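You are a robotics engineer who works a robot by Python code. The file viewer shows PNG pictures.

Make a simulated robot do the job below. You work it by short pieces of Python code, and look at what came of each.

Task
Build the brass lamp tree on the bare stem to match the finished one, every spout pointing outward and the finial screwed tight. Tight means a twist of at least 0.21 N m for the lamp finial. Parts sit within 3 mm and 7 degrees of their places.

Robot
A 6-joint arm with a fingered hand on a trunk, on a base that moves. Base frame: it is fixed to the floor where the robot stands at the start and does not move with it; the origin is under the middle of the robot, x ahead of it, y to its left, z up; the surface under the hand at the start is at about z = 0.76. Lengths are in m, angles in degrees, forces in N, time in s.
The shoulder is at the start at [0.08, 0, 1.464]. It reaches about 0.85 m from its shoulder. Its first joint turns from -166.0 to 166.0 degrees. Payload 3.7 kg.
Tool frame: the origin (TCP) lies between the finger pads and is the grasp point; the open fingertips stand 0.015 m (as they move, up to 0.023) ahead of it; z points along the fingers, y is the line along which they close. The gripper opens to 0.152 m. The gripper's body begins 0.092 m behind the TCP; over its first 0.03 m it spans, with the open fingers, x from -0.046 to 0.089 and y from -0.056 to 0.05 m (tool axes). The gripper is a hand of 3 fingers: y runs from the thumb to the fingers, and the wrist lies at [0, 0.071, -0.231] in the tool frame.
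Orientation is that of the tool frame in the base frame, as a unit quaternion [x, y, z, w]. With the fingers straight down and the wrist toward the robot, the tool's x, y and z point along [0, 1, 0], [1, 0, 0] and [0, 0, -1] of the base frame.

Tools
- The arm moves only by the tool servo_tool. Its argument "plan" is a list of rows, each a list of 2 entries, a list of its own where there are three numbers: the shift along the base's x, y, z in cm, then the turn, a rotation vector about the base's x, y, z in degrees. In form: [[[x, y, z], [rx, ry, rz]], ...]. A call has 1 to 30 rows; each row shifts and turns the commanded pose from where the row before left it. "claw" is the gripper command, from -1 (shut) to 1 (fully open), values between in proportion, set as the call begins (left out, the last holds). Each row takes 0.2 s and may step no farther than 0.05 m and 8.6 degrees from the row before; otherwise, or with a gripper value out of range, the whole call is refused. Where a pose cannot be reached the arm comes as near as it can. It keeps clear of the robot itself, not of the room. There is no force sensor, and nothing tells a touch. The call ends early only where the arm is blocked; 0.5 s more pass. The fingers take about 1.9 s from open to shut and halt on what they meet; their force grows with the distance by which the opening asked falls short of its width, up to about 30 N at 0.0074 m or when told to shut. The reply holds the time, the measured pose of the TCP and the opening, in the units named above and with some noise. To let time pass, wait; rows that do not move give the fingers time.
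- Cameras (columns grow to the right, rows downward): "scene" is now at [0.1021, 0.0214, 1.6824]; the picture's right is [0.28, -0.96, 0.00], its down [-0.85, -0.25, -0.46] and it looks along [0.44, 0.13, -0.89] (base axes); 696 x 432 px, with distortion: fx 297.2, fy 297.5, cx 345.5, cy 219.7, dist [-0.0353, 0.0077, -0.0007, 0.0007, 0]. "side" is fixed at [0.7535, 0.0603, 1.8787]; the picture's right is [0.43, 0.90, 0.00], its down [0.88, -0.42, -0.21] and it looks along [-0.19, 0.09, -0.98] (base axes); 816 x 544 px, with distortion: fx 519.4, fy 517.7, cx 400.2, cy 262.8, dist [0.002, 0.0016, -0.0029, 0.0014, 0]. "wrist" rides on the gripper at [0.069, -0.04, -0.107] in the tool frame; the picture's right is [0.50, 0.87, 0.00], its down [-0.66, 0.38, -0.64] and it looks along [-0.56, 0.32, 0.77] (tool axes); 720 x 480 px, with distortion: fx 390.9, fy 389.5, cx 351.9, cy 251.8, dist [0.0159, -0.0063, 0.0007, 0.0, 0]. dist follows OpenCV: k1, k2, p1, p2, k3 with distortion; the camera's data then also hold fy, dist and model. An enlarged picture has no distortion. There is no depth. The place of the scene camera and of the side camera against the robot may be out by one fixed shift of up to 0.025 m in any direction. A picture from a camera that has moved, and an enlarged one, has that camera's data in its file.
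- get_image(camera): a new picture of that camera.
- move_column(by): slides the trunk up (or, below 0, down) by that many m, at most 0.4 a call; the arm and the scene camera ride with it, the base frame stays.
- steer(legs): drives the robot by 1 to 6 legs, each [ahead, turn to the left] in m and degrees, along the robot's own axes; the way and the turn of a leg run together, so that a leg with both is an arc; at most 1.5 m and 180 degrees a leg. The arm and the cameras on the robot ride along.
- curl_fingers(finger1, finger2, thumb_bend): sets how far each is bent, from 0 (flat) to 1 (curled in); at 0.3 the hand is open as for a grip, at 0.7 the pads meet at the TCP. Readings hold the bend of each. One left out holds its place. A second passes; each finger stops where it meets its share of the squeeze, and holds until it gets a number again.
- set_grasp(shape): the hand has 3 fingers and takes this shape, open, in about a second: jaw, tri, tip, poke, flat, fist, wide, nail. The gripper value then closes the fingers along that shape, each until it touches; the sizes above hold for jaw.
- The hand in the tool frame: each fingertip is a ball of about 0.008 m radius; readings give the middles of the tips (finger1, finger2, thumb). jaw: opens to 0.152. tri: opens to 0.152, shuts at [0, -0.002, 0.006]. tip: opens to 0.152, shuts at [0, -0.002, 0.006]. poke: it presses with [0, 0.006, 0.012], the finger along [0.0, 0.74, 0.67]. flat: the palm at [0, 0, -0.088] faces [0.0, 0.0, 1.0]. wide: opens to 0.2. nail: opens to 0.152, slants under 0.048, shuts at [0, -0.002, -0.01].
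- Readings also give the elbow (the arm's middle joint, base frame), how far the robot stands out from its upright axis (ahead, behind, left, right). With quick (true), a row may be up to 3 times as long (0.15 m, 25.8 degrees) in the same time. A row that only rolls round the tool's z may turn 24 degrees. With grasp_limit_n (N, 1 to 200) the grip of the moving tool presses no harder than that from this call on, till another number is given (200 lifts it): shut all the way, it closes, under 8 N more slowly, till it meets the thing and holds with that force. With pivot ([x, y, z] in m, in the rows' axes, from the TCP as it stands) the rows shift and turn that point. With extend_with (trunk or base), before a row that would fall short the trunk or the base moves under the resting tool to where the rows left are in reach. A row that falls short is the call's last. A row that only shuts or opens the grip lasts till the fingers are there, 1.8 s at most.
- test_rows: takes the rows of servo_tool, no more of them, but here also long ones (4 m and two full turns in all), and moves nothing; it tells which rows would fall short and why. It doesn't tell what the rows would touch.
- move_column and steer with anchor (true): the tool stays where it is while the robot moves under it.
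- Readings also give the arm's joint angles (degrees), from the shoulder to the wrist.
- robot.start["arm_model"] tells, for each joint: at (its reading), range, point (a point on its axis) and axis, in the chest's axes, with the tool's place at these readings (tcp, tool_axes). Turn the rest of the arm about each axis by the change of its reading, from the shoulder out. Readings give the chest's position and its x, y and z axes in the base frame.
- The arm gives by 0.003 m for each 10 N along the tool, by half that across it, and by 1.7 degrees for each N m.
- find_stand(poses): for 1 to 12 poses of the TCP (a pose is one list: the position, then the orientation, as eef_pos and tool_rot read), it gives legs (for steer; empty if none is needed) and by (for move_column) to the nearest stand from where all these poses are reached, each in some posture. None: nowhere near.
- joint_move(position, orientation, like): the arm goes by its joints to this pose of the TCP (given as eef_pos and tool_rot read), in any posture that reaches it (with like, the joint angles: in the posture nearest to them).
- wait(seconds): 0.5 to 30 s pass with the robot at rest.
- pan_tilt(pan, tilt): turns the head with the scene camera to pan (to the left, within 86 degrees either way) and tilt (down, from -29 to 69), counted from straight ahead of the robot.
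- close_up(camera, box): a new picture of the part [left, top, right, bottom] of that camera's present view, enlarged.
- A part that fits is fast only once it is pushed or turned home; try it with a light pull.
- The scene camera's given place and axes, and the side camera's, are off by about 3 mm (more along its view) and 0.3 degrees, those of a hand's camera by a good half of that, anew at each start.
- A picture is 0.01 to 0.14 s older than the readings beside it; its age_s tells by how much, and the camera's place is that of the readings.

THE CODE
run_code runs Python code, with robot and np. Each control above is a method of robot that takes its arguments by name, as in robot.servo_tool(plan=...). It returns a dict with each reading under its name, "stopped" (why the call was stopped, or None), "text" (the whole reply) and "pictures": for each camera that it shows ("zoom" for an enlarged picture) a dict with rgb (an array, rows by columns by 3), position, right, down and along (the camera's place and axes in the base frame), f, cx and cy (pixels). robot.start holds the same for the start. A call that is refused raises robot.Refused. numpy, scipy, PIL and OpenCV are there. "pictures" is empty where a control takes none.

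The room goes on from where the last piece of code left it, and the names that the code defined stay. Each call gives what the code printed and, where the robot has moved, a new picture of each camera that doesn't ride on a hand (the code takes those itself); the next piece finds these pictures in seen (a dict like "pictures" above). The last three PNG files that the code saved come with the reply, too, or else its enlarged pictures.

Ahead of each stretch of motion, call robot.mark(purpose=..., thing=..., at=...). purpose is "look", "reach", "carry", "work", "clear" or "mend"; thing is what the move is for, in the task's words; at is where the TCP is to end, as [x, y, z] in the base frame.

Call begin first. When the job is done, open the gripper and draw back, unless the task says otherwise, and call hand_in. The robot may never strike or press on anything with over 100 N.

Request:
begin()

```text
The code runs in /workdir/runs/start0.
clock: 0.0
eef_pos: [0.53, 0.2833, 1.1041]
tool_rot: [0.707, 0.707, 0.0, 0.0]
width: 0.1516
shape: jaw
bend: [0.3, 0.3, 0.3]
fingertips: [[0.0734, 0.042, 0.0061], [-0.0723, 0.0421, 0.0063], [0.0009, -0.0839, 0.0058]]
joint angles: [-28.5, 75.6, 0.0, 4.5, 19.8, -115.2, 31.3]
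elbow: [0.3792, 0.1624, 1.4136]
trunk travel left (down, up): [-0.825, 0.015]
robot x, y, heading: [-0.0009, -0.0018, -0.2]
stands out: [0.661, 0.268, 0.378, 0.304]
chest position: [0.001, 0.0002, 1.464]
chest axes: [[1.0, 0.0, 0.0], [0.0, 1.0, -0.0001], [0.0, 0.0001, 1.0]]
head pan, tilt: [16.4, 62.6]
at 0 s; pictures: scene, side
```

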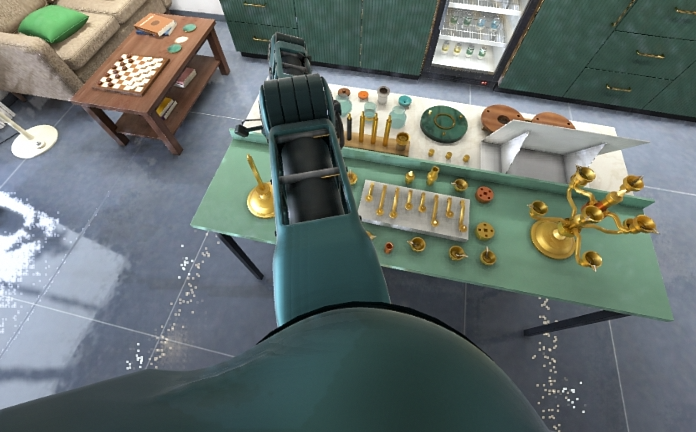

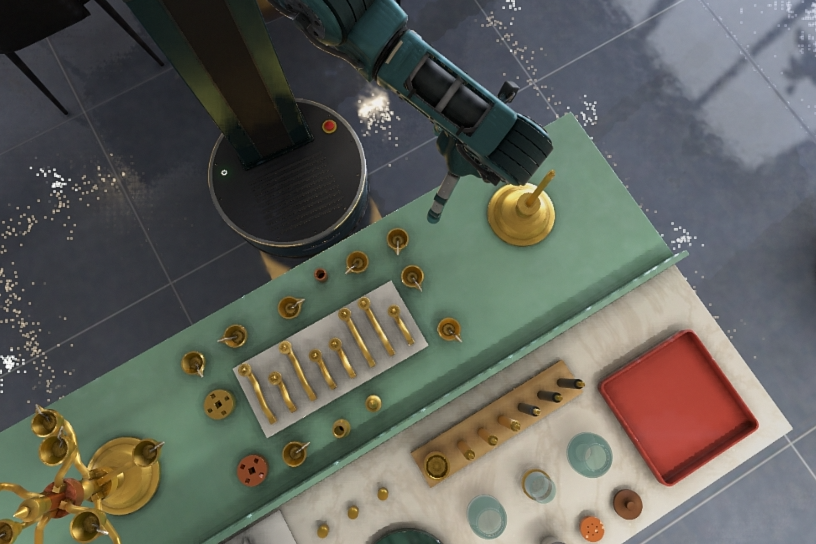

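```python
import json
from PIL import Image
def save(p,name):
    Image.fromarray(p['rgb']).save(name)
print({k:(v if k not in('pictures','text') else None) for k,v in robot.start.items()})
for k,p in robot.start['pictures'].items():
    print(k,{a:b for a,b in p.items() if a!='rgb'})
r=robot.close_up(camera='scene',box=[500,150,680,290]); save(r['pictures']['zoom'],'a.png')
print({a:b for a,b in r['pictures']['zoom'].items() if a!='rgb'}, r['pictures']['zoom']['rgb'].shape)
r=robot.close_up(camera='scene',box=[340,150,520,280]); save(r['pictures']['zoom'],'b.png')
r=robot.close_up(camera='side',box=[0,380,220,544]); save(r['pictures']['zoom'],'c.png')
```

```text
{'stopped': None, 'text': None, 'clock': 0.0, 'eef_pos': [0.53, 0.2833, 1.1041], 'tool_rot': [0.707, 0.707, 0.0, 0.0], 'width': 0.1516, 'shape': 'jaw', 'bend': [0.3, 0.3, 0.3], 'fingertips': [[0.0734, 0.042, 0.0061], [-0.0723, 0.0421, 0.0063], [0.0009, -0.0839, 0.0058]], 'joint angles': [-28.5, 75.6, 0.0, 4.5, 19.8, -115.2, 31.3], 'elbow': [0.3792, 0.1624, 1.4136], 'trunk travel left (down, up)': [-0.825, 0.015], 'robot x, y, heading': [-0.0009, -0.0018, -0.2], 'stands out': [0.661, 0.268, 0.378, 0.304], 'chest position': [0.001, 0.0002, 1.464], 'chest axes': [[1.0, 0.0, 0.0], [0.0, 1.0, -0.0001], [0.0, 0.0001, 1.0]], 'head pan, tilt': [16.4, 62.6], 'pictures': None, 'arm_model': {'at': [-28.5, 75.64, 0.0, 4.51, 19.81, -115.17, 31.3], 'range': [[-164.0, 164.0], [-66.0, 124.0], [0.0, 0.0], [2.0, 147.0], [-164.0, 164.0], [-115.0, 55.0], [-172.0, 172.0]], 'point': [[0.0799, -0.0002, 0.0983], [0.0799, -0.0002, 0.0001], [0.1671, 0.0472, -0.0253], [0.3781, 0.1618, -0.0506], [0.4454, 0.1983, -0.0995], [0.5994, 0.282, -0.1299], [0.5545, 0.282, -0.1836]], 'axis': [[0.0, 0.0001, -1.0], [0.4772, -0.8788, -0.0001], [0.0,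 0.0, 0.0], [0.4772, -0.8788, -0.0001], [0.8658, 0.4702, -0.1711], [0.398, -0.8544, -0.334], [-0.6426, 0.0001, -0.7662]], 'slides': [False, False, False, False, False, False, False], 'tcp': [0.5288, 0.282, -0.3605], 'tool_axes': [[0.0001, 1.0, 0.0001], [1.0, -0.0001, 0.0002], [0.0002, 0.0001, -1.0]]}}
scene {'position': array([0.1021, 0.0214, 1.6824]), 'right': array([ 2.828e-01, -9.592e-01,  1.000e-04]), 'down': array([-0.852 , -0.2512, -0.4594]), 'along': array([ 0.4407,  0.1298, -0.8882]), 'f': 297.2, 'cx': 345.5, 'cy': 219.7, 'fy': 297.5, 'dist': array([-0.0353,  0.0077, -0.0007,  0.0007,  0.    ]), 'model': 'radial', 'age_s': 0.118}
wrist {'position': array([0.4894, 0.3508, 1.2107]), 'right': array([ 0.8657,  0.5008, -0.001 ]), 'down': array([ 0.3835, -0.6617,  0.6442]), 'along': array([ 0.322 , -0.558 , -0.7648]), 'f': 390.9, 'cx': 351.9, 'cy': 251.8, 'fy': 389.5, 'dist': array([ 0.0159, -0.0063,  0.0007,  0.    ,  0.    ]), 'model': 'radial', 'age_s': 0.126}
side {'position': array([0.7535, 0.0603, 1.8787]), 'right': array([0.4328, 0.9015, 0.    ]), 'down': array([ 0.8818, -0.4233, -0.2077]), 'along': array([-0.1873,  0.0899, -0.9782]), 'f': 519.4, 'cx': 400.2, 'cy': 262.8, 'fy': 517.7, 'dist': array([ 0.002 ,  0.0016, -0.0029,  0.0014,  0.    ]), 'model': 'radial', 'age_s': 0.115}
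{'position': array([0.1021, 0.0214, 1.6824]), 'right': array([ 2.828e-01, -9.592e-01,  1.000e-04]), 'down': array([-0.852 , -0.2512, -0.4594]), 'along': array([ 0.4407,  0.1298, -0.8882]), 'f': 892.3, 'cx': -404.1, 'cy': 215.1, 'age_s': 0.118} (434, 696, 3)
at 0 s; pictures: a.png, b.png, c.png
```

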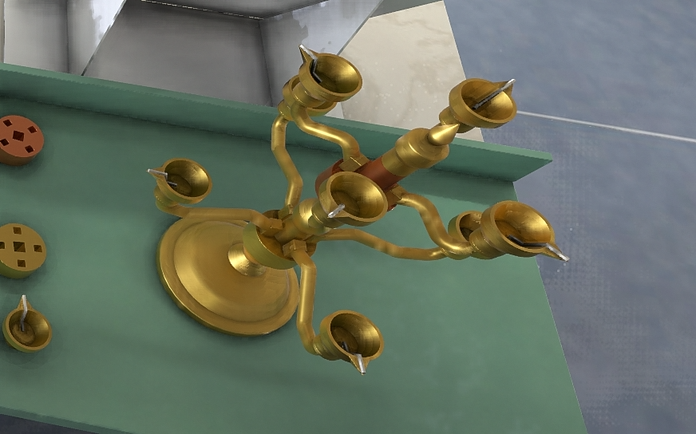

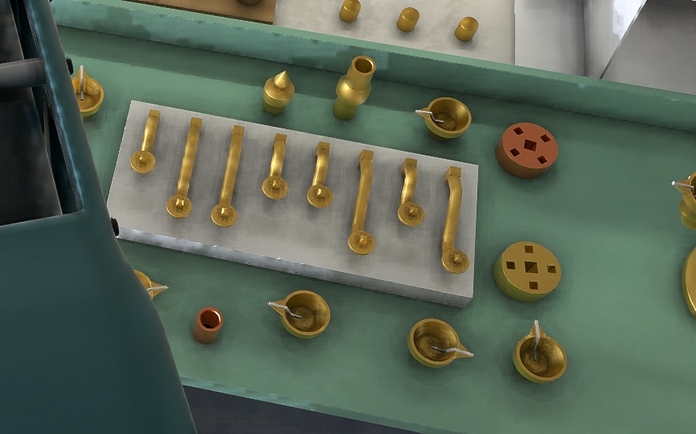

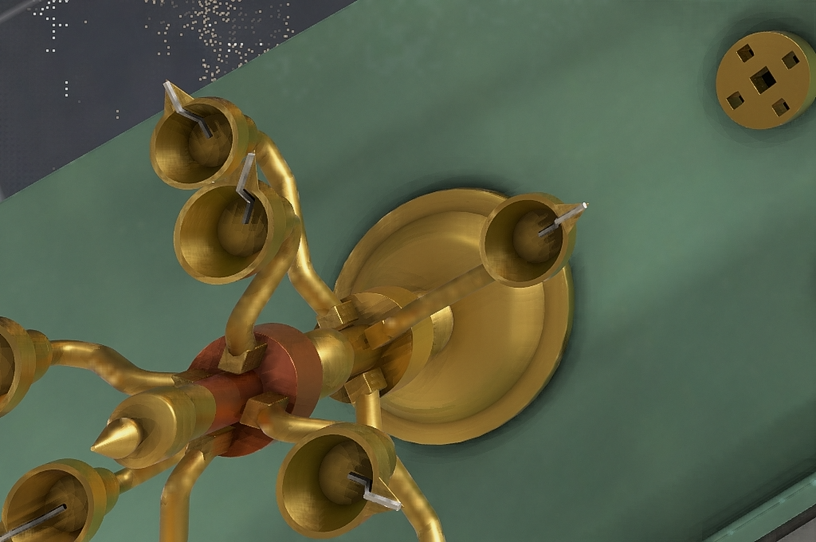

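```python
import cv2
P={}
def zoom(cam,box,name=None):
    r=robot.close_up(camera=cam,box=box); p=r['pictures']['zoom']
    if name: save(p,name+'.png'); P[name]=p
    return p
zoom('side',[470,150,590,260],'stem_side')
zoom('side',[220,270,440,440],'arms_side')
zoom('scene',[225,140,305,230],'stem_scene')
save(robot.start['pictures']['wrist'],'w0.png')
```

```text
at 0 s; pictures: arms_side.png, stem_scene.png, w0.png
```

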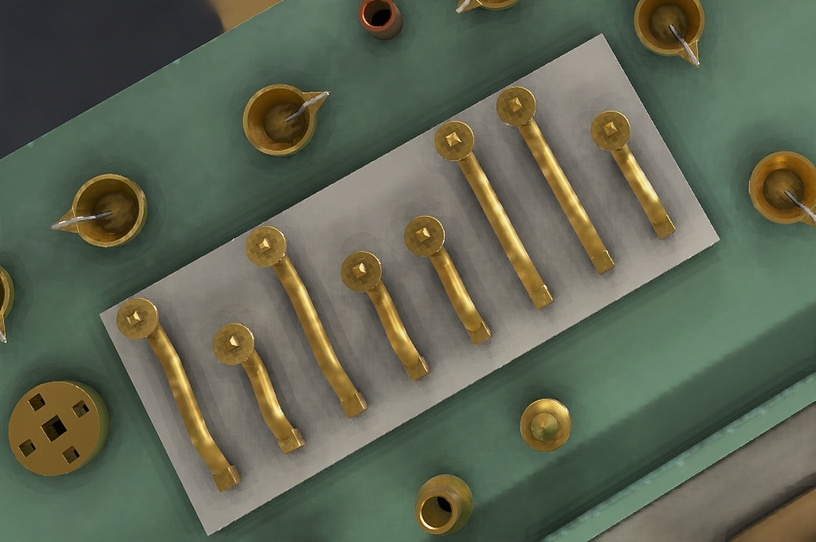

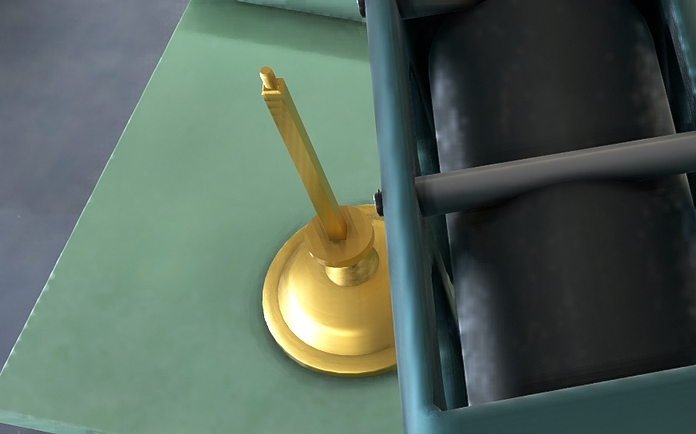

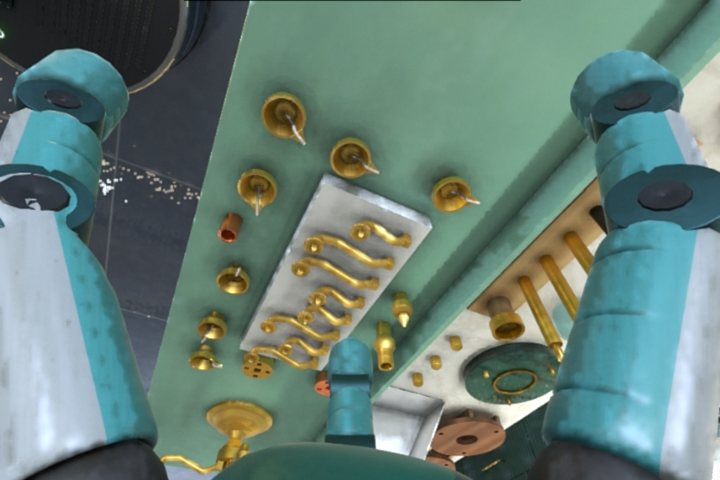

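View /workdir/runs/start0/stem_side.png

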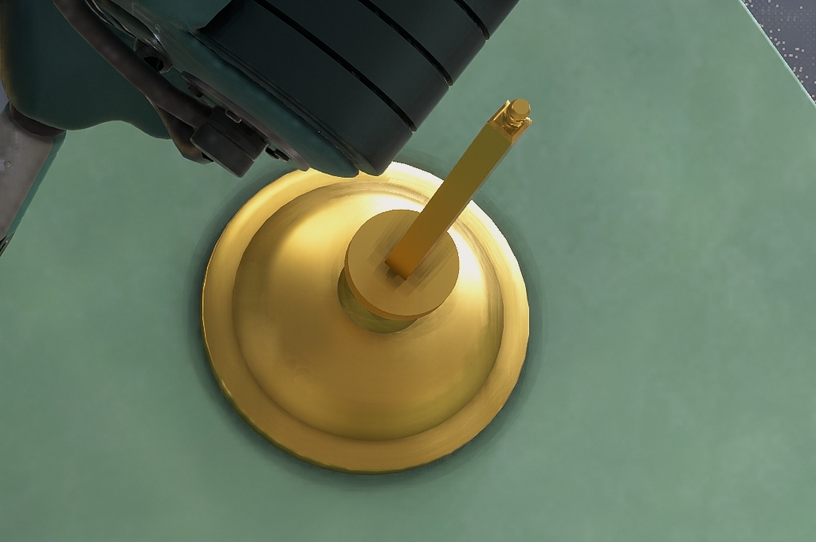

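```python
zoom('wrist',[230,200,430,390],'arms_w')
zoom('wrist',[290,210,425,300],'arms_w2')
zoom('wrist',[150,380,290,480],'tree_w')
```

```text
at 0 s; pictures: arms_w.png, arms_w2.png, tree_w.png
```

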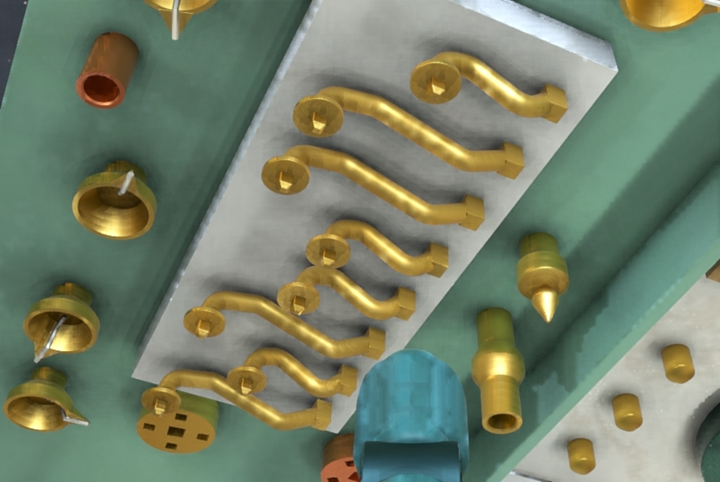

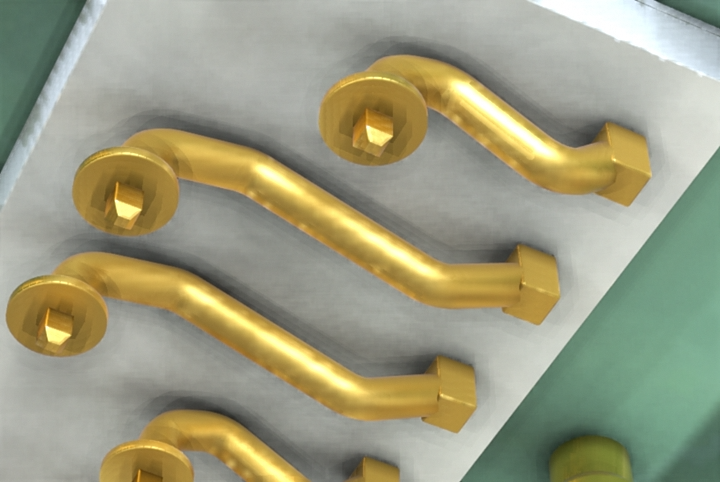

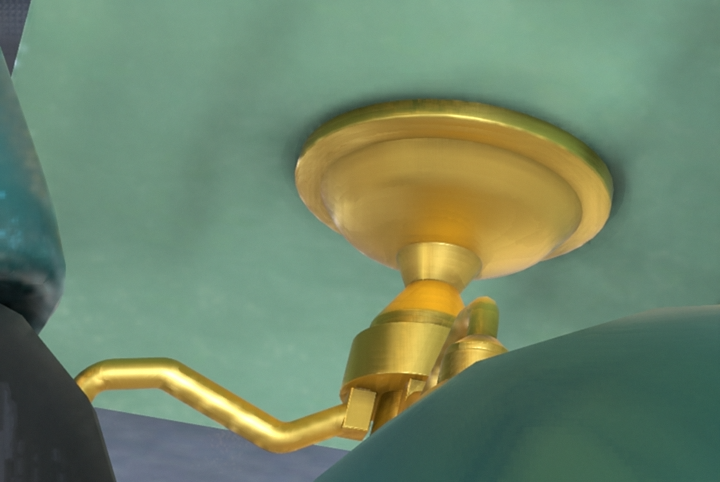

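```python
zoom('scene',[550,160,666,232],'tree_s1')
zoom('scene',[520,195,636,267],'tree_s2')
zoom('side',[0,453,136,544],'tree_d1')
```

```text
at 0 s; pictures: tree_s1.png, tree_s2.png, tree_d1.png
```

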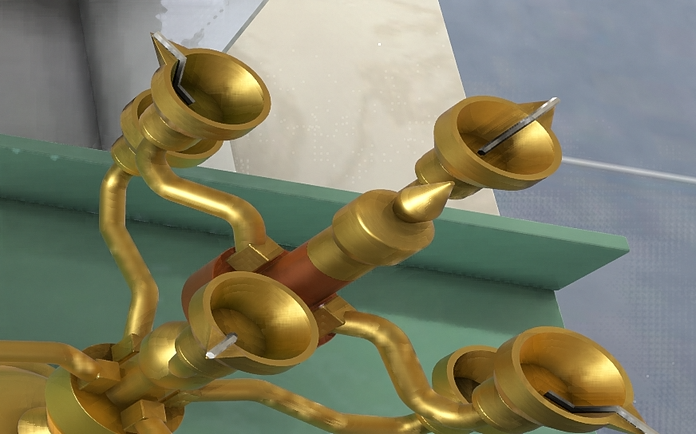

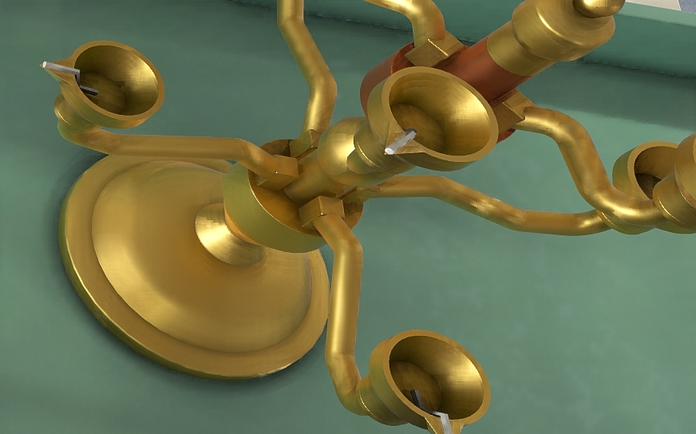

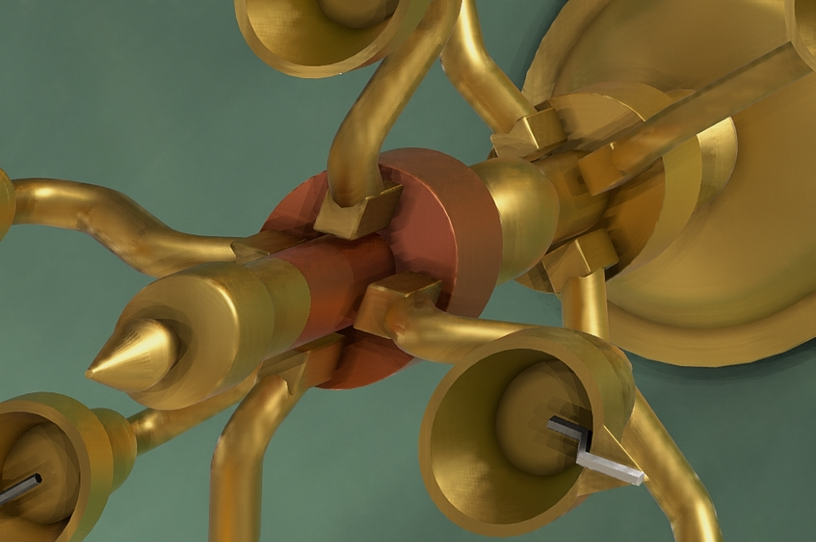

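```python
zoom('side',[170,380,306,471+20],'hubs_d')
zoom('side',[270,385,406,476],'fin_d')
zoom('scene',[430,175,546,247],'hubs_s')
```

```text
at 0 s; pictures: hubs_d.png, fin_d.png, hubs_s.png
```

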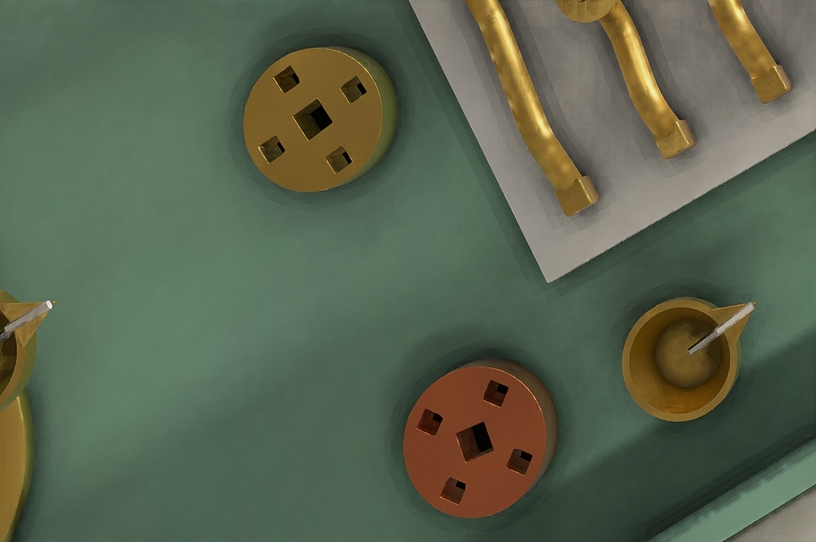

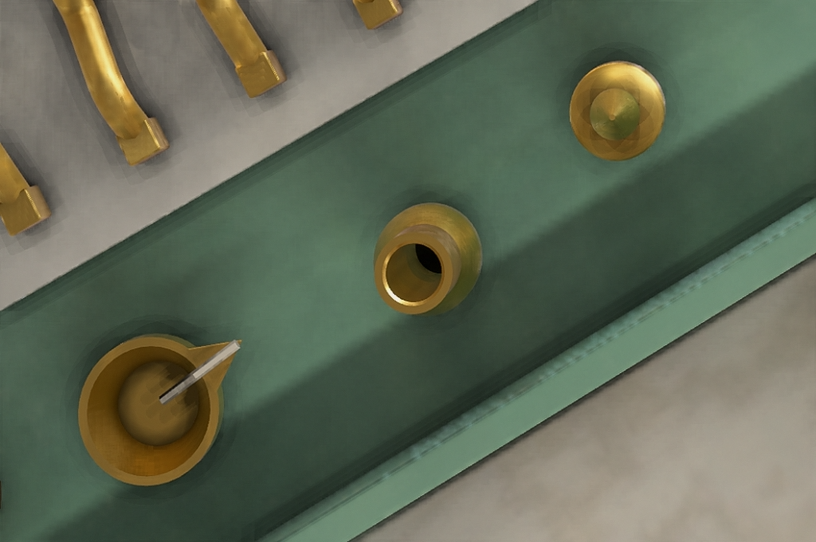

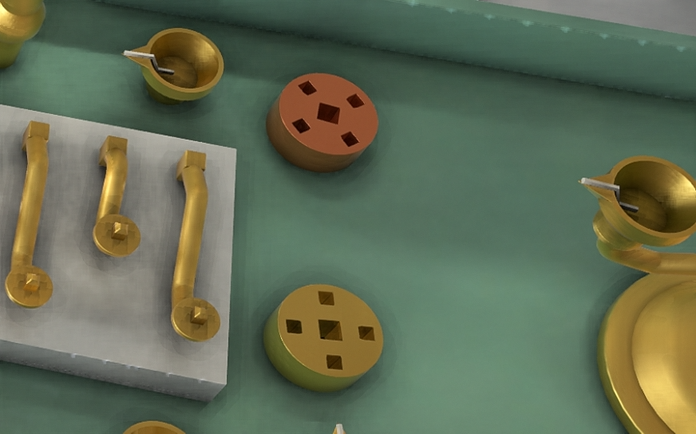

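```python
zoom('scene',[375,155,491,227],'fin_s')
zoom('scene',[360,205,476,277],'cups_s')
zoom('side',[295,215,431,306],'cups_d')
```

```text
at 0 s; pictures: fin_s.png, cups_s.png, cups_d.png
```

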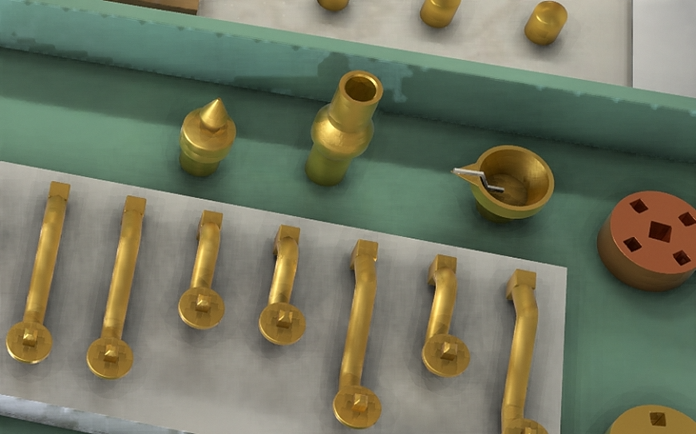

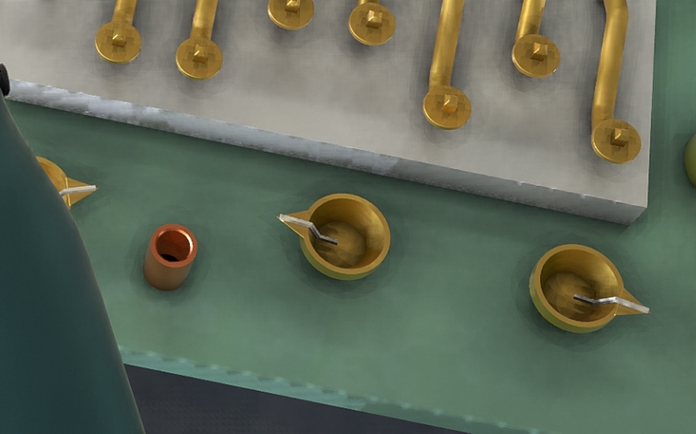

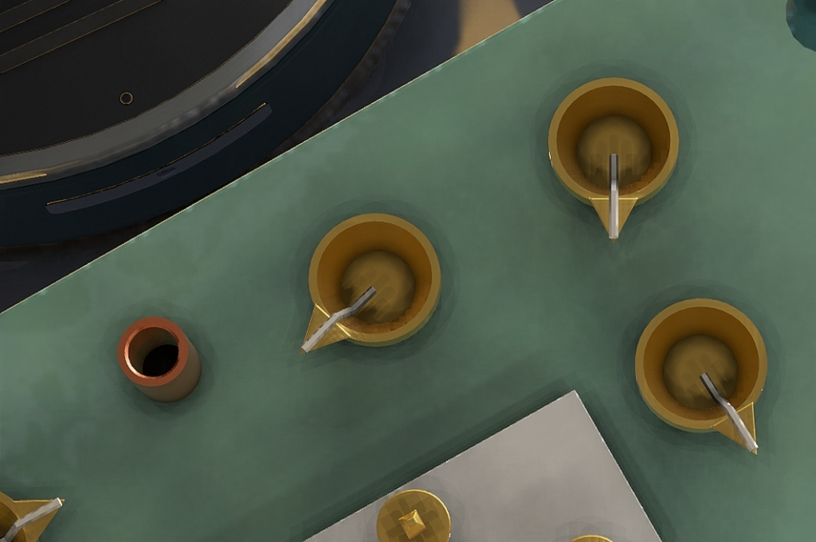

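```python
zoom('wrist',[170,290,290,380],'cups_w1')
zoom('wrist',[200,165,320,245],'cups_w2')
zoom('wrist',[330,290,450,380],'fin_w')
```

```text
at 0 s; pictures: cups_w1.png, cups_w2.png, fin_w.png
```

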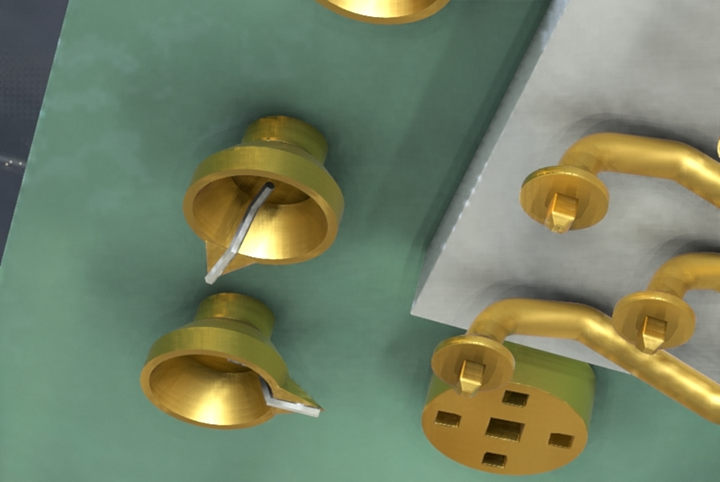

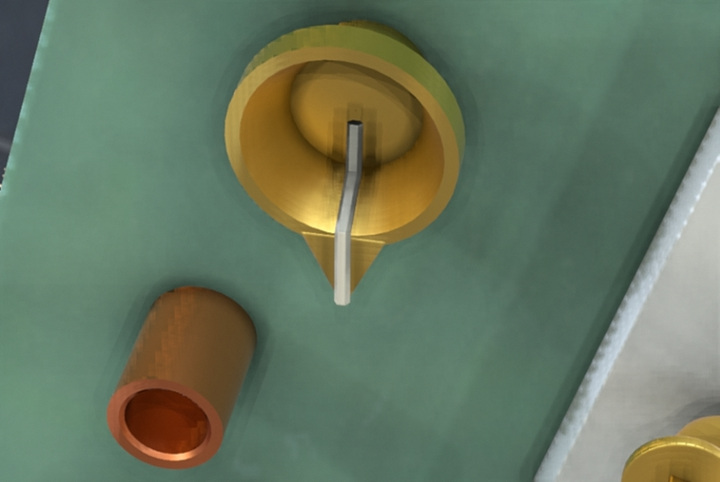

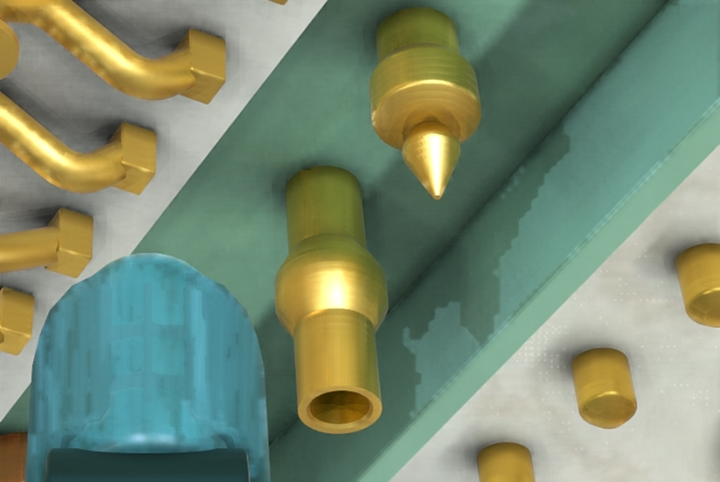

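```python
from scipy.spatial.transform import Rotation as Ro
from scipy.optimize import least_squares
np.set_printoptions(precision=4,suppress=True,linewidth=150)
def camR(p):
    M=np.array([p['right'],p['down'],p['along']],float)
    u,s,vt=np.linalg.svd(M); return u@vt
def ray(p,uv):
    u,v=uv
    if 'dist' in p and p['dist'] is not None:
        K=np.array([[p['f'],0,p['cx']],[0,p.get('fy',p['f']),p['cy']],[0,0,1]])
        x,y=cv2.undistortPoints(np.array([[[u,v]]],float),K,np.array(p['dist'],float))[0,0]
    else:
        x=(u-p['cx'])/p['f']; y=(v-p['cy'])/p.get('fy',p['f'])
    d=camR(p).T@np.array([x,y,1.]); return np.array(p['position'],float),d/np.linalg.norm(d)
def proj(p,X):
    X=np.atleast_2d(X); c=(X-p['position'])@camR(p).T
    x=c[:,0]/c[:,2]; y=c[:,1]/c[:,2]
    if 'dist' in p and p['dist'] is not None:
        k1,k2,p1,p2,k3=p['dist']; r2=x*x+y*y; g=1+k1*r2+k2*r2**2+k3*r2**3
        x,y=x*g+2*p1*x*y+p2*(r2+2*x*x), y*g+p1*(r2+2*y*y)+2*p2*x*y
    return np.stack([p['f']*x+p['cx'],p.get('fy',p['f'])*y+p['cy']],1)
def tri(obs):
    A=np.zeros((3,3));b=np.zeros(3);rs=[]
    for p,uv in obs:
        o,d=ray(p,uv);M=np.eye(3)-np.outer(d,d);A+=M;b+=M@o;rs.append((o,d))
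    X=np.linalg.solve(A,b)
    return X,[round(1000*np.linalg.norm(np.cross(X-o,d)),2) for o,d in rs]
def atz(p,uv,z):
    o,d=ray(p,uv); return o+d*(z-o[2])/d[2]
F={'A':[('arms_side',(101,313)),('hubs_s',(226,385)),('cups_s',(647,208)),('cups_w1',(411,314))],
'D':[('hubs_d',(548,283)),('hubs_s',(236,148)),('fin_s',(567,267))],
'C':[('arms_side',(719,240)),('arms_w',(617,70))],
'hb':[('hubs_d',(313,119)),('hubs_s',(330,330)),('cups_w1',(505,430))],
'hc':[('hubs_d',(475,442)),('hubs_s',(328,112))],
'fin':[('fin_d',(614,116)),('fin_s',(219,98)),('fin_w',(438,198))],
'bal':[('fin_d',(412,275)),('fin_s',(361,88)),('fin_w',(340,409))],
'slv':[('cups_d',(153,352)),('cups_s',(173,245)),('cups_w2',(165,423))],
'stem':[('stem_side',(520,106)),('stem_scene',(266,72))],
'rtip':[('tree_d1',(87,375)),('tree_s1',(453,183))],
}
for k,o in F.items():
    print(k,*tri([(P[n],uv) for n,uv in o]))
    o2=[(P[n],uv) for n,uv in o if not('_w' in n)]
    if len(o2)>1: print('   no wrist',*tri(o2))
for n in ['arms_side','hubs_s','cups_w1']: print({a:b for a,b in P[n].items() if a!='rgb'})
```

```text
A [ 0.5978 -0.2555  0.7818] [np.float64(6.8), np.float64(5.02), np.float64(5.28), np.float64(11.29)]
   no wrist [ 0.5949 -0.256   0.7773] [np.float64(5.8), np.float64(2.93), np.float64(2.87)]
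D [ 0.7544 -0.2461  0.7781] [np.float64(5.85), np.float64(2.84), np.float64(3.02)]
   no wrist [ 0.7544 -0.2461  0.7781] [np.float64(5.85), np.float64(2.84), np.float64(3.02)]
C [0.7305 0.1371 0.7989] [np.float64(2.17), np.float64(2.17)]
hb [ 0.6526 -0.3081  0.781 ] [np.float64(5.0), np.float64(8.0), np.float64(9.27)]
   no wrist [ 0.6493 -0.3104  0.7726] [np.float64(4.02), np.float64(4.02)]
hc [ 0.7995 -0.2974  0.7737] [np.float64(4.47), np.float64(4.47)]
   no wrist [ 0.7995 -0.2974  0.7737] [np.float64(4.47), np.float64(4.47)]
fin [ 0.7879 -0.0187  0.8258] [np.float64(4.34), np.float64(7.72), np.float64(7.54)]
   no wrist [ 0.7862 -0.0199  0.8188] [np.float64(4.51), np.float64(4.51)]
bal [ 0.8041 -0.0968  0.8445] [np.float64(3.97), np.float64(7.62), np.float64(7.88)]
   no wrist [ 0.8024 -0.0986  0.8372] [np.float64(4.02), np.float64(4.02)]
slv [ 0.4974 -0.0082  0.7944] [np.float64(4.68), np.float64(6.0), np.float64(8.31)]
   no wrist [ 0.4934 -0.0076  0.7892] [np.float64(2.8), np.float64(2.8)]
stem [0.5564 0.4511 1.0132] [np.float64(2.96), np.float64(2.96)]
   no wrist [0.5564 0.4511 1.0132] [np.float64(2.96), np.float64(2.96)]
rtip [ 0.6947 -0.5465  1.0578] [np.float64(4.06), np.float64(4.06)]
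   no wrist [ 0.6947 -0.5465  1.0578] [np.float64(4.06), np.float64(4.06)]
{'position': array([0.7535, 0.0603, 1.8787]), 'right': array([0.4328, 0.9015, 0.    ]), 'down': array([ 0.8818, -0.4233, -0.2077]), 'along': array([-0.1873,  0.0899, -0.9782]), 'f': 1642.4, 'cx': 630.9, 'cy': -22.9, 'age_s': 0.115}
{'position': array([0.1021, 0.0214, 1.6824]), 'right': array([ 0.2828, -0.9592,  0.0001]), 'down': array([-0.852 , -0.2512, -0.4594]), 'along': array([ 0.4407,  0.1298, -0.8882]), 'f': 1743.5, 'cx': -497.0, 'cy': 268.2, 'age_s': 0.118}
{'position': array([0.4894, 0.3508, 1.2107]), 'right': array([ 0.8657,  0.5008, -0.001 ]), 'down': array([ 0.3835, -0.6617,  0.6442]), 'along': array([ 0.322 , -0.558 , -0.7648]), 'f': 2089.1, 'cx': 1009.3, 'cy': -203.8, 'age_s': 0.126}
at 0 s; pictures: none, as the robot has not moved
```

```python
import time,os
print(os.cpu_count())
AM=robot.start['arm_model']
q0=np.array(AM['at']); PT=np.array(AM['point']); AX=np.array(AM['axis']); RG=np.array(AM['range'])
T0=np.eye(4); T0[:3,:3]=Ro.from_matrix(np.array(AM['tool_axes']).T).as_matrix(); T0[:3,3]=AM['tcp']
def fk(q,allp=False):
    T=np.eye(4);pts=[]
    for i in range(7):
        pts.append(T[:3,:3]@PT[i]+T[:3,3])
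        if i==2: continue
        a=AX[i]/np.linalg.norm(AX[i]);R=Ro.from_rotvec(a*np.radians(q[i]-q0[i])).as_matrix()
        M=np.eye(4);M[:3,:3]=R;M[:3,3]=PT[i]-R@PT[i];T=T@M
    return (T@T0,pts) if allp else T@T0
T,pts=fk(np.zeros(7),True); print(T); print(np.array(pts))
T,pts=fk(np.array([0,90,0,0,0,0,0]),True); print(T); print(np.array(pts))
T,pts=fk(np.array([0,90,0,90,0,0,0]),True); print(T); print(np.array(pts))
print(robot.start['text'])
zoom('side',[390,60,560,230],'hand_d')
zoom('side',[100,0,420,270],'base_d')
```

```text
2
[[ 0.0001  0.7661  0.6428  0.1739]
 [ 1.     -0.0001  0.0001 -0.0001]
 [ 0.0001  0.6428 -0.7661 -0.825 ]
 [ 0.      0.      0.      1.    ]]
[[ 0.0799 -0.0002  0.0983]
 [ 0.0799 -0.0002  0.0001]
 [ 0.0799 -0.0001 -0.1023]
 [ 0.1149 -0.0001 -0.3412]
 [ 0.0798 -0.0001 -0.425 ]
 [ 0.0798 -0.     -0.6029]
 [ 0.0799 -0.0001 -0.6729]]
[[-0.     -0.6428  0.7661  0.905 ]
 [ 1.     -0.0002 -0.0001 -0.0002]
 [ 0.0002  0.7661  0.6428  0.0941]
 [ 0.      0.      0.      1.    ]]
[[ 0.0799 -0.0002  0.0983]
 [ 0.0799 -0.0002  0.0001]
 [ 0.1823 -0.0002  0.0001]
 [ 0.4212 -0.0001  0.0351]
 [ 0.505  -0.0002  0.    ]
 [ 0.6829 -0.0001  0.0001]
 [ 0.7529 -0.0001  0.0001]]
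[[-0.0001 -0.7661 -0.6428  0.3622]
 [ 1.     -0.     -0.0002 -0.0002]
 [ 0.0001 -0.6428  0.7661  0.5189]
 [ 0.      0.      0.      1.    ]]
[[ 0.0799 -0.0002  0.0983]
 [ 0.0799 -0.0002  0.0001]
 [ 0.1823 -0.0002  0.0001]
 [ 0.4212 -0.0001  0.0351]
 [ 0.4563 -0.0002  0.1189]
 [ 0.4563 -0.0001  0.2968]
 [ 0.4562 -0.0002  0.3668]]
clock: 0.0
eef_pos: [0.53, 0.2833, 1.1041]
tool_rot: [0.707, 0.707, 0.0, 0.0]
width: 0.1516
shape: jaw
bend: [0.3, 0.3, 0.3]
fingertips: [[0.0734, 0.042, 0.0061], [-0.0723, 0.0421, 0.0063], [0.0009, -0.0839, 0.0058]]
joint angles: [-28.5, 75.6, 0.0, 4.5, 19.8, -115.2, 31.3]
elbow: [0.3792, 0.1624, 1.4136]
trunk travel left (down, up): [-0.825, 0.015]
robot x, y, heading: [-0.0009, -0.0018, -0.2]
stands out: [0.661, 0.268, 0.378, 0.304]
chest position: [0.001, 0.0002, 1.464]
chest axes: [[1.0, 0.0, 0.0], [0.0, 1.0, -0.0001], [0.0, 0.0001, 1.0]]
head pan, tilt: [16.4, 62.6]
at 0 s; pictures: hand_d.png, base_d.png
```

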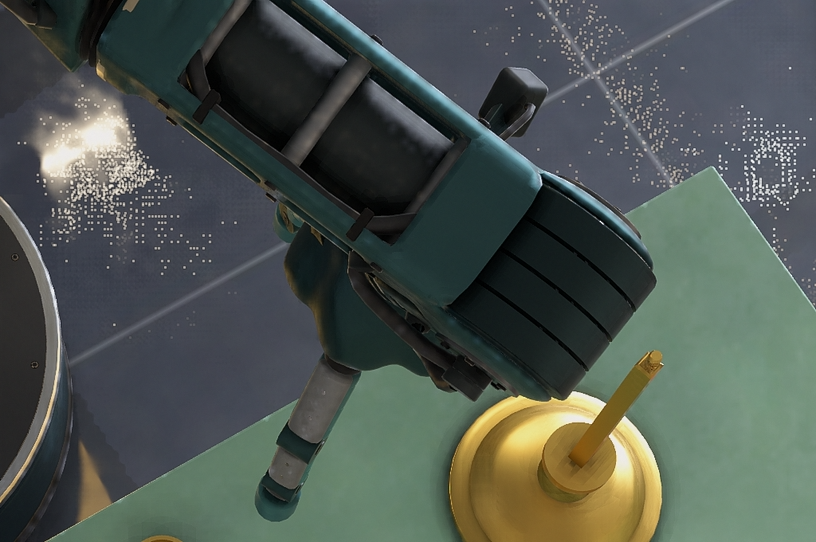

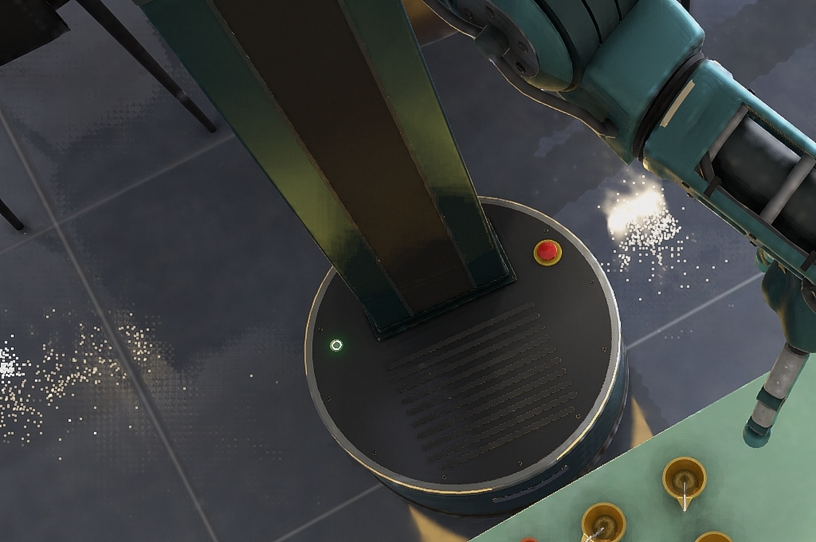

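```python
for i in range(5):
    r=robot.get_image(camera='wrist')
    p=r['pictures']['wrist']
    print({k:v for k,v in r.items() if k not in('pictures','text')} if i==0 else '', p['position'],p['along'],p['right'],p['age_s'])
print(r['text'])
print(proj(P['hand_d'],np.array([0.53+0.0421,0.2833-0.0723,1.1041-0.0063])))
zoom('side',[415,185,475,230],'tip_d')
print(proj(P['tip_d'],np.array([0.53+0.0421,0.2833-0.0723,1.1041-0.0063])),P['tip_d']['f'])
zoom('wrist',[540,20,720,300],'f1_w')
```

```text
{'stopped': None, 'taken': ''} [0.4894 0.3508 1.2107] [ 0.322  -0.558  -0.7648] [ 0.8657  0.5008 -0.001 ] 0.126
 [0.4894 0.3508 1.2107] [ 0.322  -0.558  -0.7648] [ 0.8657  0.5008 -0.001 ] 0.126
 [0.4894 0.3508 1.2107] [ 0.322  -0.558  -0.7648] [ 0.8657  0.5008 -0.001 ] 0.126
 [0.4894 0.3508 1.2107] [ 0.322  -0.558  -0.7648] [ 0.8657  0.5008 -0.001 ] 0.126
 [0.4894 0.3508 1.2107] [ 0.322  -0.558  -0.7648] [ 0.8657  0.5008 -0.001 ] 0.126
taken
[[287.3082 520.4453]]
[[311.1808 463.3583]] 6248.4
at 0 s; pictures: tip_d.png, f1_w.png
```

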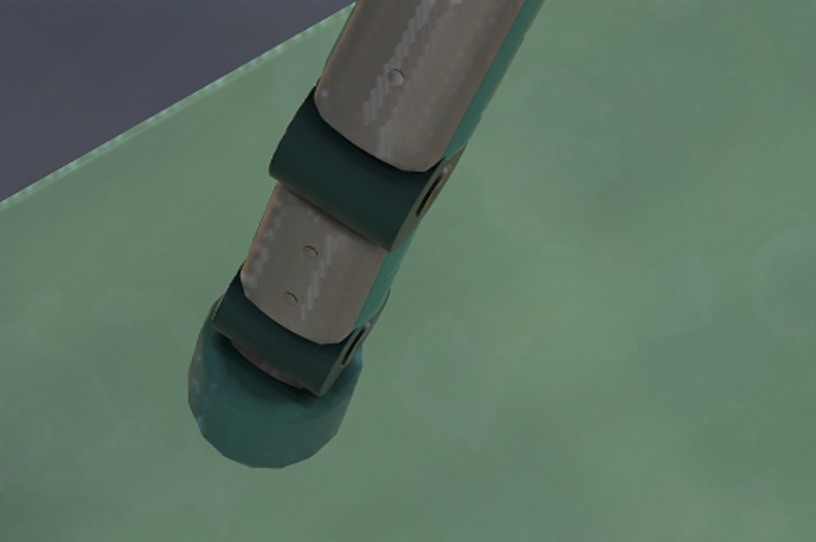

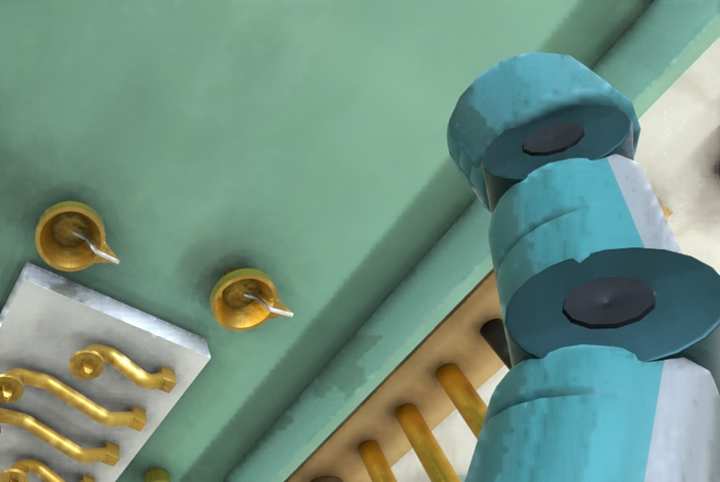

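```python
def Tof(r):
    T=np.eye(4);T[:3,:3]=Ro.from_quat(r['tool_rot']).as_matrix();T[:3,3]=r['eef_pos'];return T
def xf(T,X): return np.atleast_2d(X)@T[:3,:3].T+T[:3,3]
T=Tof(robot.start); tips=xf(T,robot.start['fingertips'])
w0=robot.start['pictures']['wrist']
def drawballs(p,cs,r,name):
    im=p['rgb'].copy()
    for c in cs:
        d=c-p['position'];d/=np.linalg.norm(d);a=np.cross(d,[0,0,1.]);a/=np.linalg.norm(a);b=np.cross(d,a)
        t=np.linspace(0,2*np.pi,40)[:,None]
        cv2.polylines(im,[(proj(p,c+r*(np.cos(t)*a+np.sin(t)*b))*16).astype(np.int32)],True,(255,0,0),1,cv2.LINE_AA,4)
    Image.fromarray(im).save(name)
drawballs(w0,tips,0.008,'a.png')
p=zoom('wrist',[270,320,430,480],'f2_w'); drawballs(p,tips,0.008,'b.png')
def camname(n): return 'wrist' if '_w' in n else ('side' if (n.endswith('_d') or 'side' in n or '_d1' in n) else 'scene')
def adj(p,c):
    q=dict(p);R=Ro.from_rotvec(c[3:]).as_matrix()
    q['position']=np.array(p['position'])+c[:3]
    for k in('right','down','along'): q[k]=R@np.array(p[k])
    return q
F['tip2']=[('tip_d',(275,392))]
keys=list(F)
def res(x):
    C={'scene':x[:6],'side':x[6:12],'wrist':x[12:18]};X=x[18:].reshape(-1,3);out=[]
    for k,Xk in zip(keys,X):
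        for n,uv in F[k]:
            out+=list((proj(adj(P[n],C[camname(n)]),Xk)[0]-uv)/(1.5 if k!='tip2' else 15))
    out+=list((X[keys.index('tip2')]-tips[1])/0.001)
    out+=list(x[:3]/0.015)+list(x[3:6]/0.005)+list(x[6:9]/0.015)+list(x[9:12]/0.005)+list(x[12:15]/0.0017)+list(x[15:18]/0.003)
    return np.array(out)
x0=np.concatenate([np.zeros(18)]+[tri([(P[n],uv) for n,uv in F[k]])[0] if k!='tip2' else tips[1] for k in keys])
s=least_squares(res,x0); cov=np.linalg.inv(s.jac.T@s.jac); sd=np.sqrt(np.diag(cov))
print(s.cost,len(s.fun)); print(s.x[:18].reshape(3,6)); print(sd[:18].reshape(3,6))
for k,X,e in zip(keys,s.x[18:].reshape(-1,3),sd[18:].reshape(-1,3)): print(k,X,e)
CAL={'scene':s.x[:6],'side':s.x[6:12],'wrist':s.x[12:18]}
```

```text
3.751874185143656 77
[[ 0.0151  0.0028 -0.0013 -0.     -0.0012  0.0056]
 [ 0.0096  0.0009 -0.0009 -0.0028  0.0002 -0.0016]
 [ 0.0001  0.0007  0.0001  0.0013 -0.0003 -0.0013]]
[[0.006  0.005  0.0066 0.0038 0.0043 0.0031]
 [0.0044 0.0043 0.008  0.004  0.0041 0.0028]
 [0.0015 0.0015 0.0017 0.0027 0.0027 0.0024]]
A [ 0.6061 -0.2492  0.7898] [0.0023 0.0063 0.0057]
D [ 0.7634 -0.2389  0.7902] [0.0035 0.0062 0.0058]
C [0.7383 0.1341 0.7881] [0.003  0.0025 0.0055]
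hb [ 0.6597 -0.3038  0.7858] [0.0027 0.007  0.0059]
hc [ 0.8079 -0.2907  0.7869] [0.004  0.0069 0.0061]
fin [ 0.7949 -0.017   0.8281] [0.0035 0.0038 0.005 ]
bal [ 0.811  -0.0949  0.8472] [0.0037 0.0046 0.0049]
slv [ 0.5051 -0.0057  0.7992] [0.0019 0.0037 0.0053]
stem [0.5668 0.4506 1.0166] [0.0019 0.0028 0.0043]
rtip [ 0.7045 -0.5354  1.0686] [0.0032 0.0095 0.0038]
tip2 [0.572  0.2108 1.0978] [0.001 0.001 0.001]
at 0 s; pictures: a.png, f2_w.png, b.png
```

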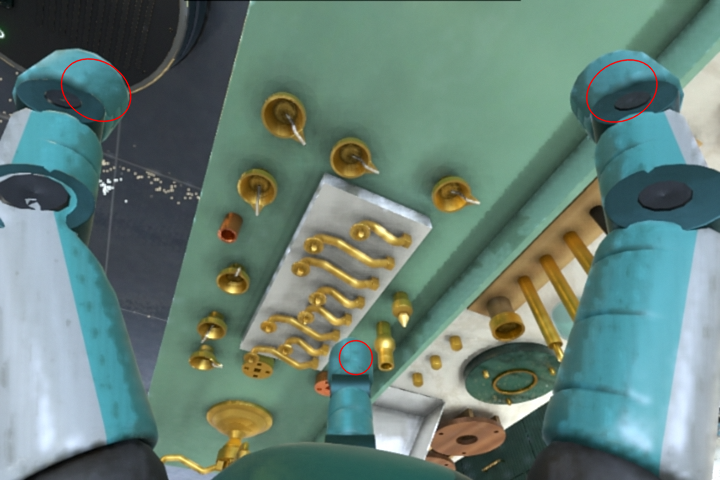

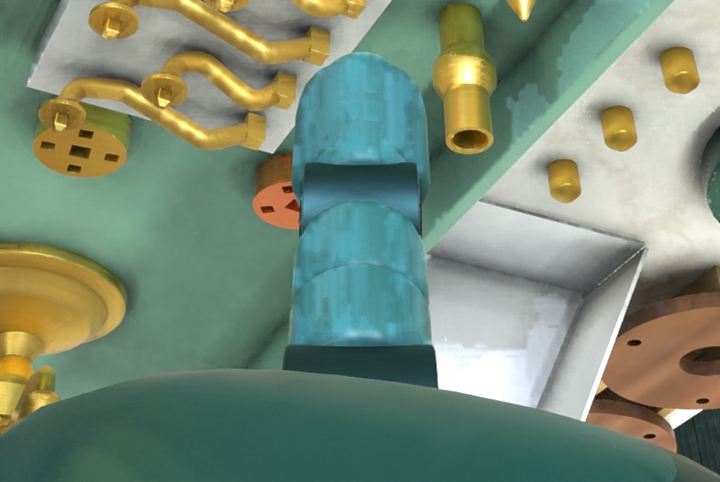

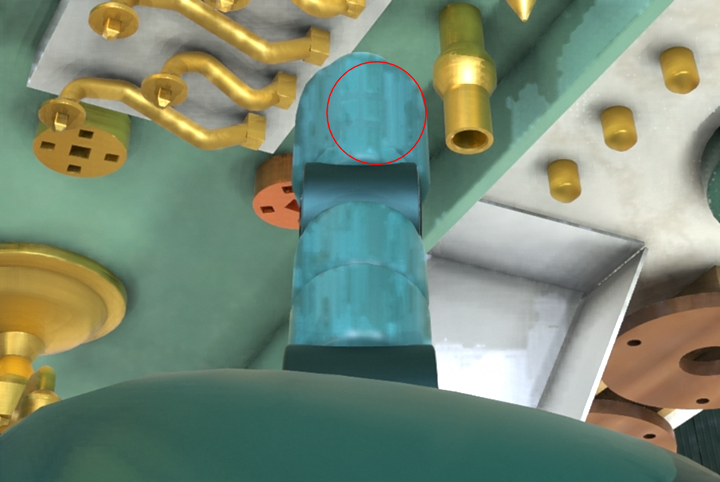

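```python
def PC(n): return adj(P[n],CAL[camname(n)])
def T3(*obs):
    X,e=tri([(PC(n),uv) for n,uv in obs]); return X,[float(a) for a in e]
# hub sockets
for nm,ob in {'hb1':[('hubs_d',(287,79)),('hubs_s',(334,362)),('cups_w1',(448,419))],
 'hb2':[('hubs_d',(354,89)),('hubs_s',(294,326)),('cups_w1',(516,398))],
 'hb3':[('hubs_d',(339,160)),('hubs_s',(326,298)),('cups_w1',(561,440))],
 'hb4':[('hubs_d',(272,150)),('hubs_s',(367,333)),('cups_w1',(494,459))],
 'hc1':[('hubs_d',(496,393)),('hubs_s',(301,125))],
 'hc2':[('hubs_d',(520,461)),('hubs_s',(307,88))],
 'hc3':[('hubs_d',(453,490)),('hubs_s',(354,100))],
 'hc4':[('hubs_d',(430,422)),('hubs_s',(349,138))],
 'short0 disc':[('arms_side',(611,131)),('arms_w2',(373,119))],
 'short0 block':[('arms_side',(665,226)),('arms_w2',(632,177))],
 'long1 disc':[('arms_side',(516,106)),('arms_w2',(126,194)),('fin_s',(29,342))],
 'long1 block':[('arms_side',(602,262)),('arms_w2',(540,296)),('fin_s',(60,189))],
 'long2 disc':[('arms_side',(454,141)),('arms_w2',(57,318)),('fin_s',(110,357))],
 'long2 block':[('arms_side',(541,297)),('arms_w2',(456,407)),('fin_s',(135,204))],
 'stem base':[('stem_side',(403,263)),('stem_scene',(340,232))],
 'stem shoulder':[('stem_side',(511,121)),('stem_scene',(272,88))],
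 'ref cupL +y':[('c',(0,0))],
 }.items():
    if ob[0][0]=='c': continue
    print(nm,*T3(*ob))
for nm,uv in {'fl':(549,2),'fr':(0,313)}.items(): print(nm,atz(PC('cups_d'),uv,0.76))
sd_=adj(robot.start['pictures']['side'],CAL['side']); sc_=adj(robot.start['pictures']['scene'],CAL['scene'])
print('corner',tri([(sd_,(570,113)),(sc_,(191,224))]))
print('lip',tri([(sd_,(689,253)),(sc_,(230,130))]))
print('col',[atz(adj(P['base_d'],CAL['side']),uv,0.25) for uv in [(381,339),(516,280),(305,345),(621,345)]])
print('legs',[atz(sc_,uv,0.0) for uv in [(262,278),(527,332)]], atz(sc_,(672,319),0.76))
```

```text
hb1 [ 0.6398 -0.3075  0.7859] [0.2, 0.18, 0.14]
hb2 [ 0.656  -0.2837  0.7858] [0.23, 0.35, 0.26]
hb3 [ 0.6798 -0.3001  0.7855] [0.12, 0.16, 0.21]
hb4 [ 0.6637 -0.3242  0.7853] [0.14, 0.35, 0.47]
hc1 [ 0.794  -0.2759  0.7864] [0.02, 0.02]
hc2 [ 0.8227 -0.2773  0.7857] [0.04, 0.04]
hc3 [ 0.8211 -0.3054  0.7872] [0.38, 0.38]
hc4 [ 0.7927 -0.3044  0.7869] [0.13, 0.13]
short0 disc [0.6463 0.1    0.8201] [0.13, 0.13]
short0 block [0.7164 0.1063 0.8054] [1.21, 1.21]
long1 disc [0.6053 0.0517 0.8215] [0.09, 0.35, 0.33]
long1 block [0.7199 0.0598 0.8043] [1.73, 1.62, 1.08]
long2 disc [0.6085 0.0064 0.8216] [0.28, 0.07, 0.22]
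long2 block [0.7226 0.0147 0.8046] [1.29, 1.18, 0.72]
stem base [0.5679 0.4492 0.8447] [0.06, 0.06]
stem shoulder [0.567  0.4516 1.0013] [0.19, 0.19]
fl [0.4377 0.1811 0.76  ]
fr [ 0.4577 -0.0534  0.76  ]
corner (array([0.4008, 0.6699, 0.7658]), [np.float64(0.21), np.float64(0.21)])
lip (array([0.8046, 0.7124, 0.8048]), [np.float64(1.83), np.float64(1.83)])
col [array([-0.0579, -0.117 ,  0.25  ]), array([-0.0568,  0.1275,  0.25  ]), array([-0.103 , -0.2346,  0.25  ]), array([0.1252, 0.2375, 0.25  ])]
legs [array([0.4476, 0.6293, 0.    ]), array([ 0.5806, -0.8607,  0.    ])] [ 0.5342 -0.8944  0.76  ]
at 0 s; pictures: none, as the robot has not moved
```

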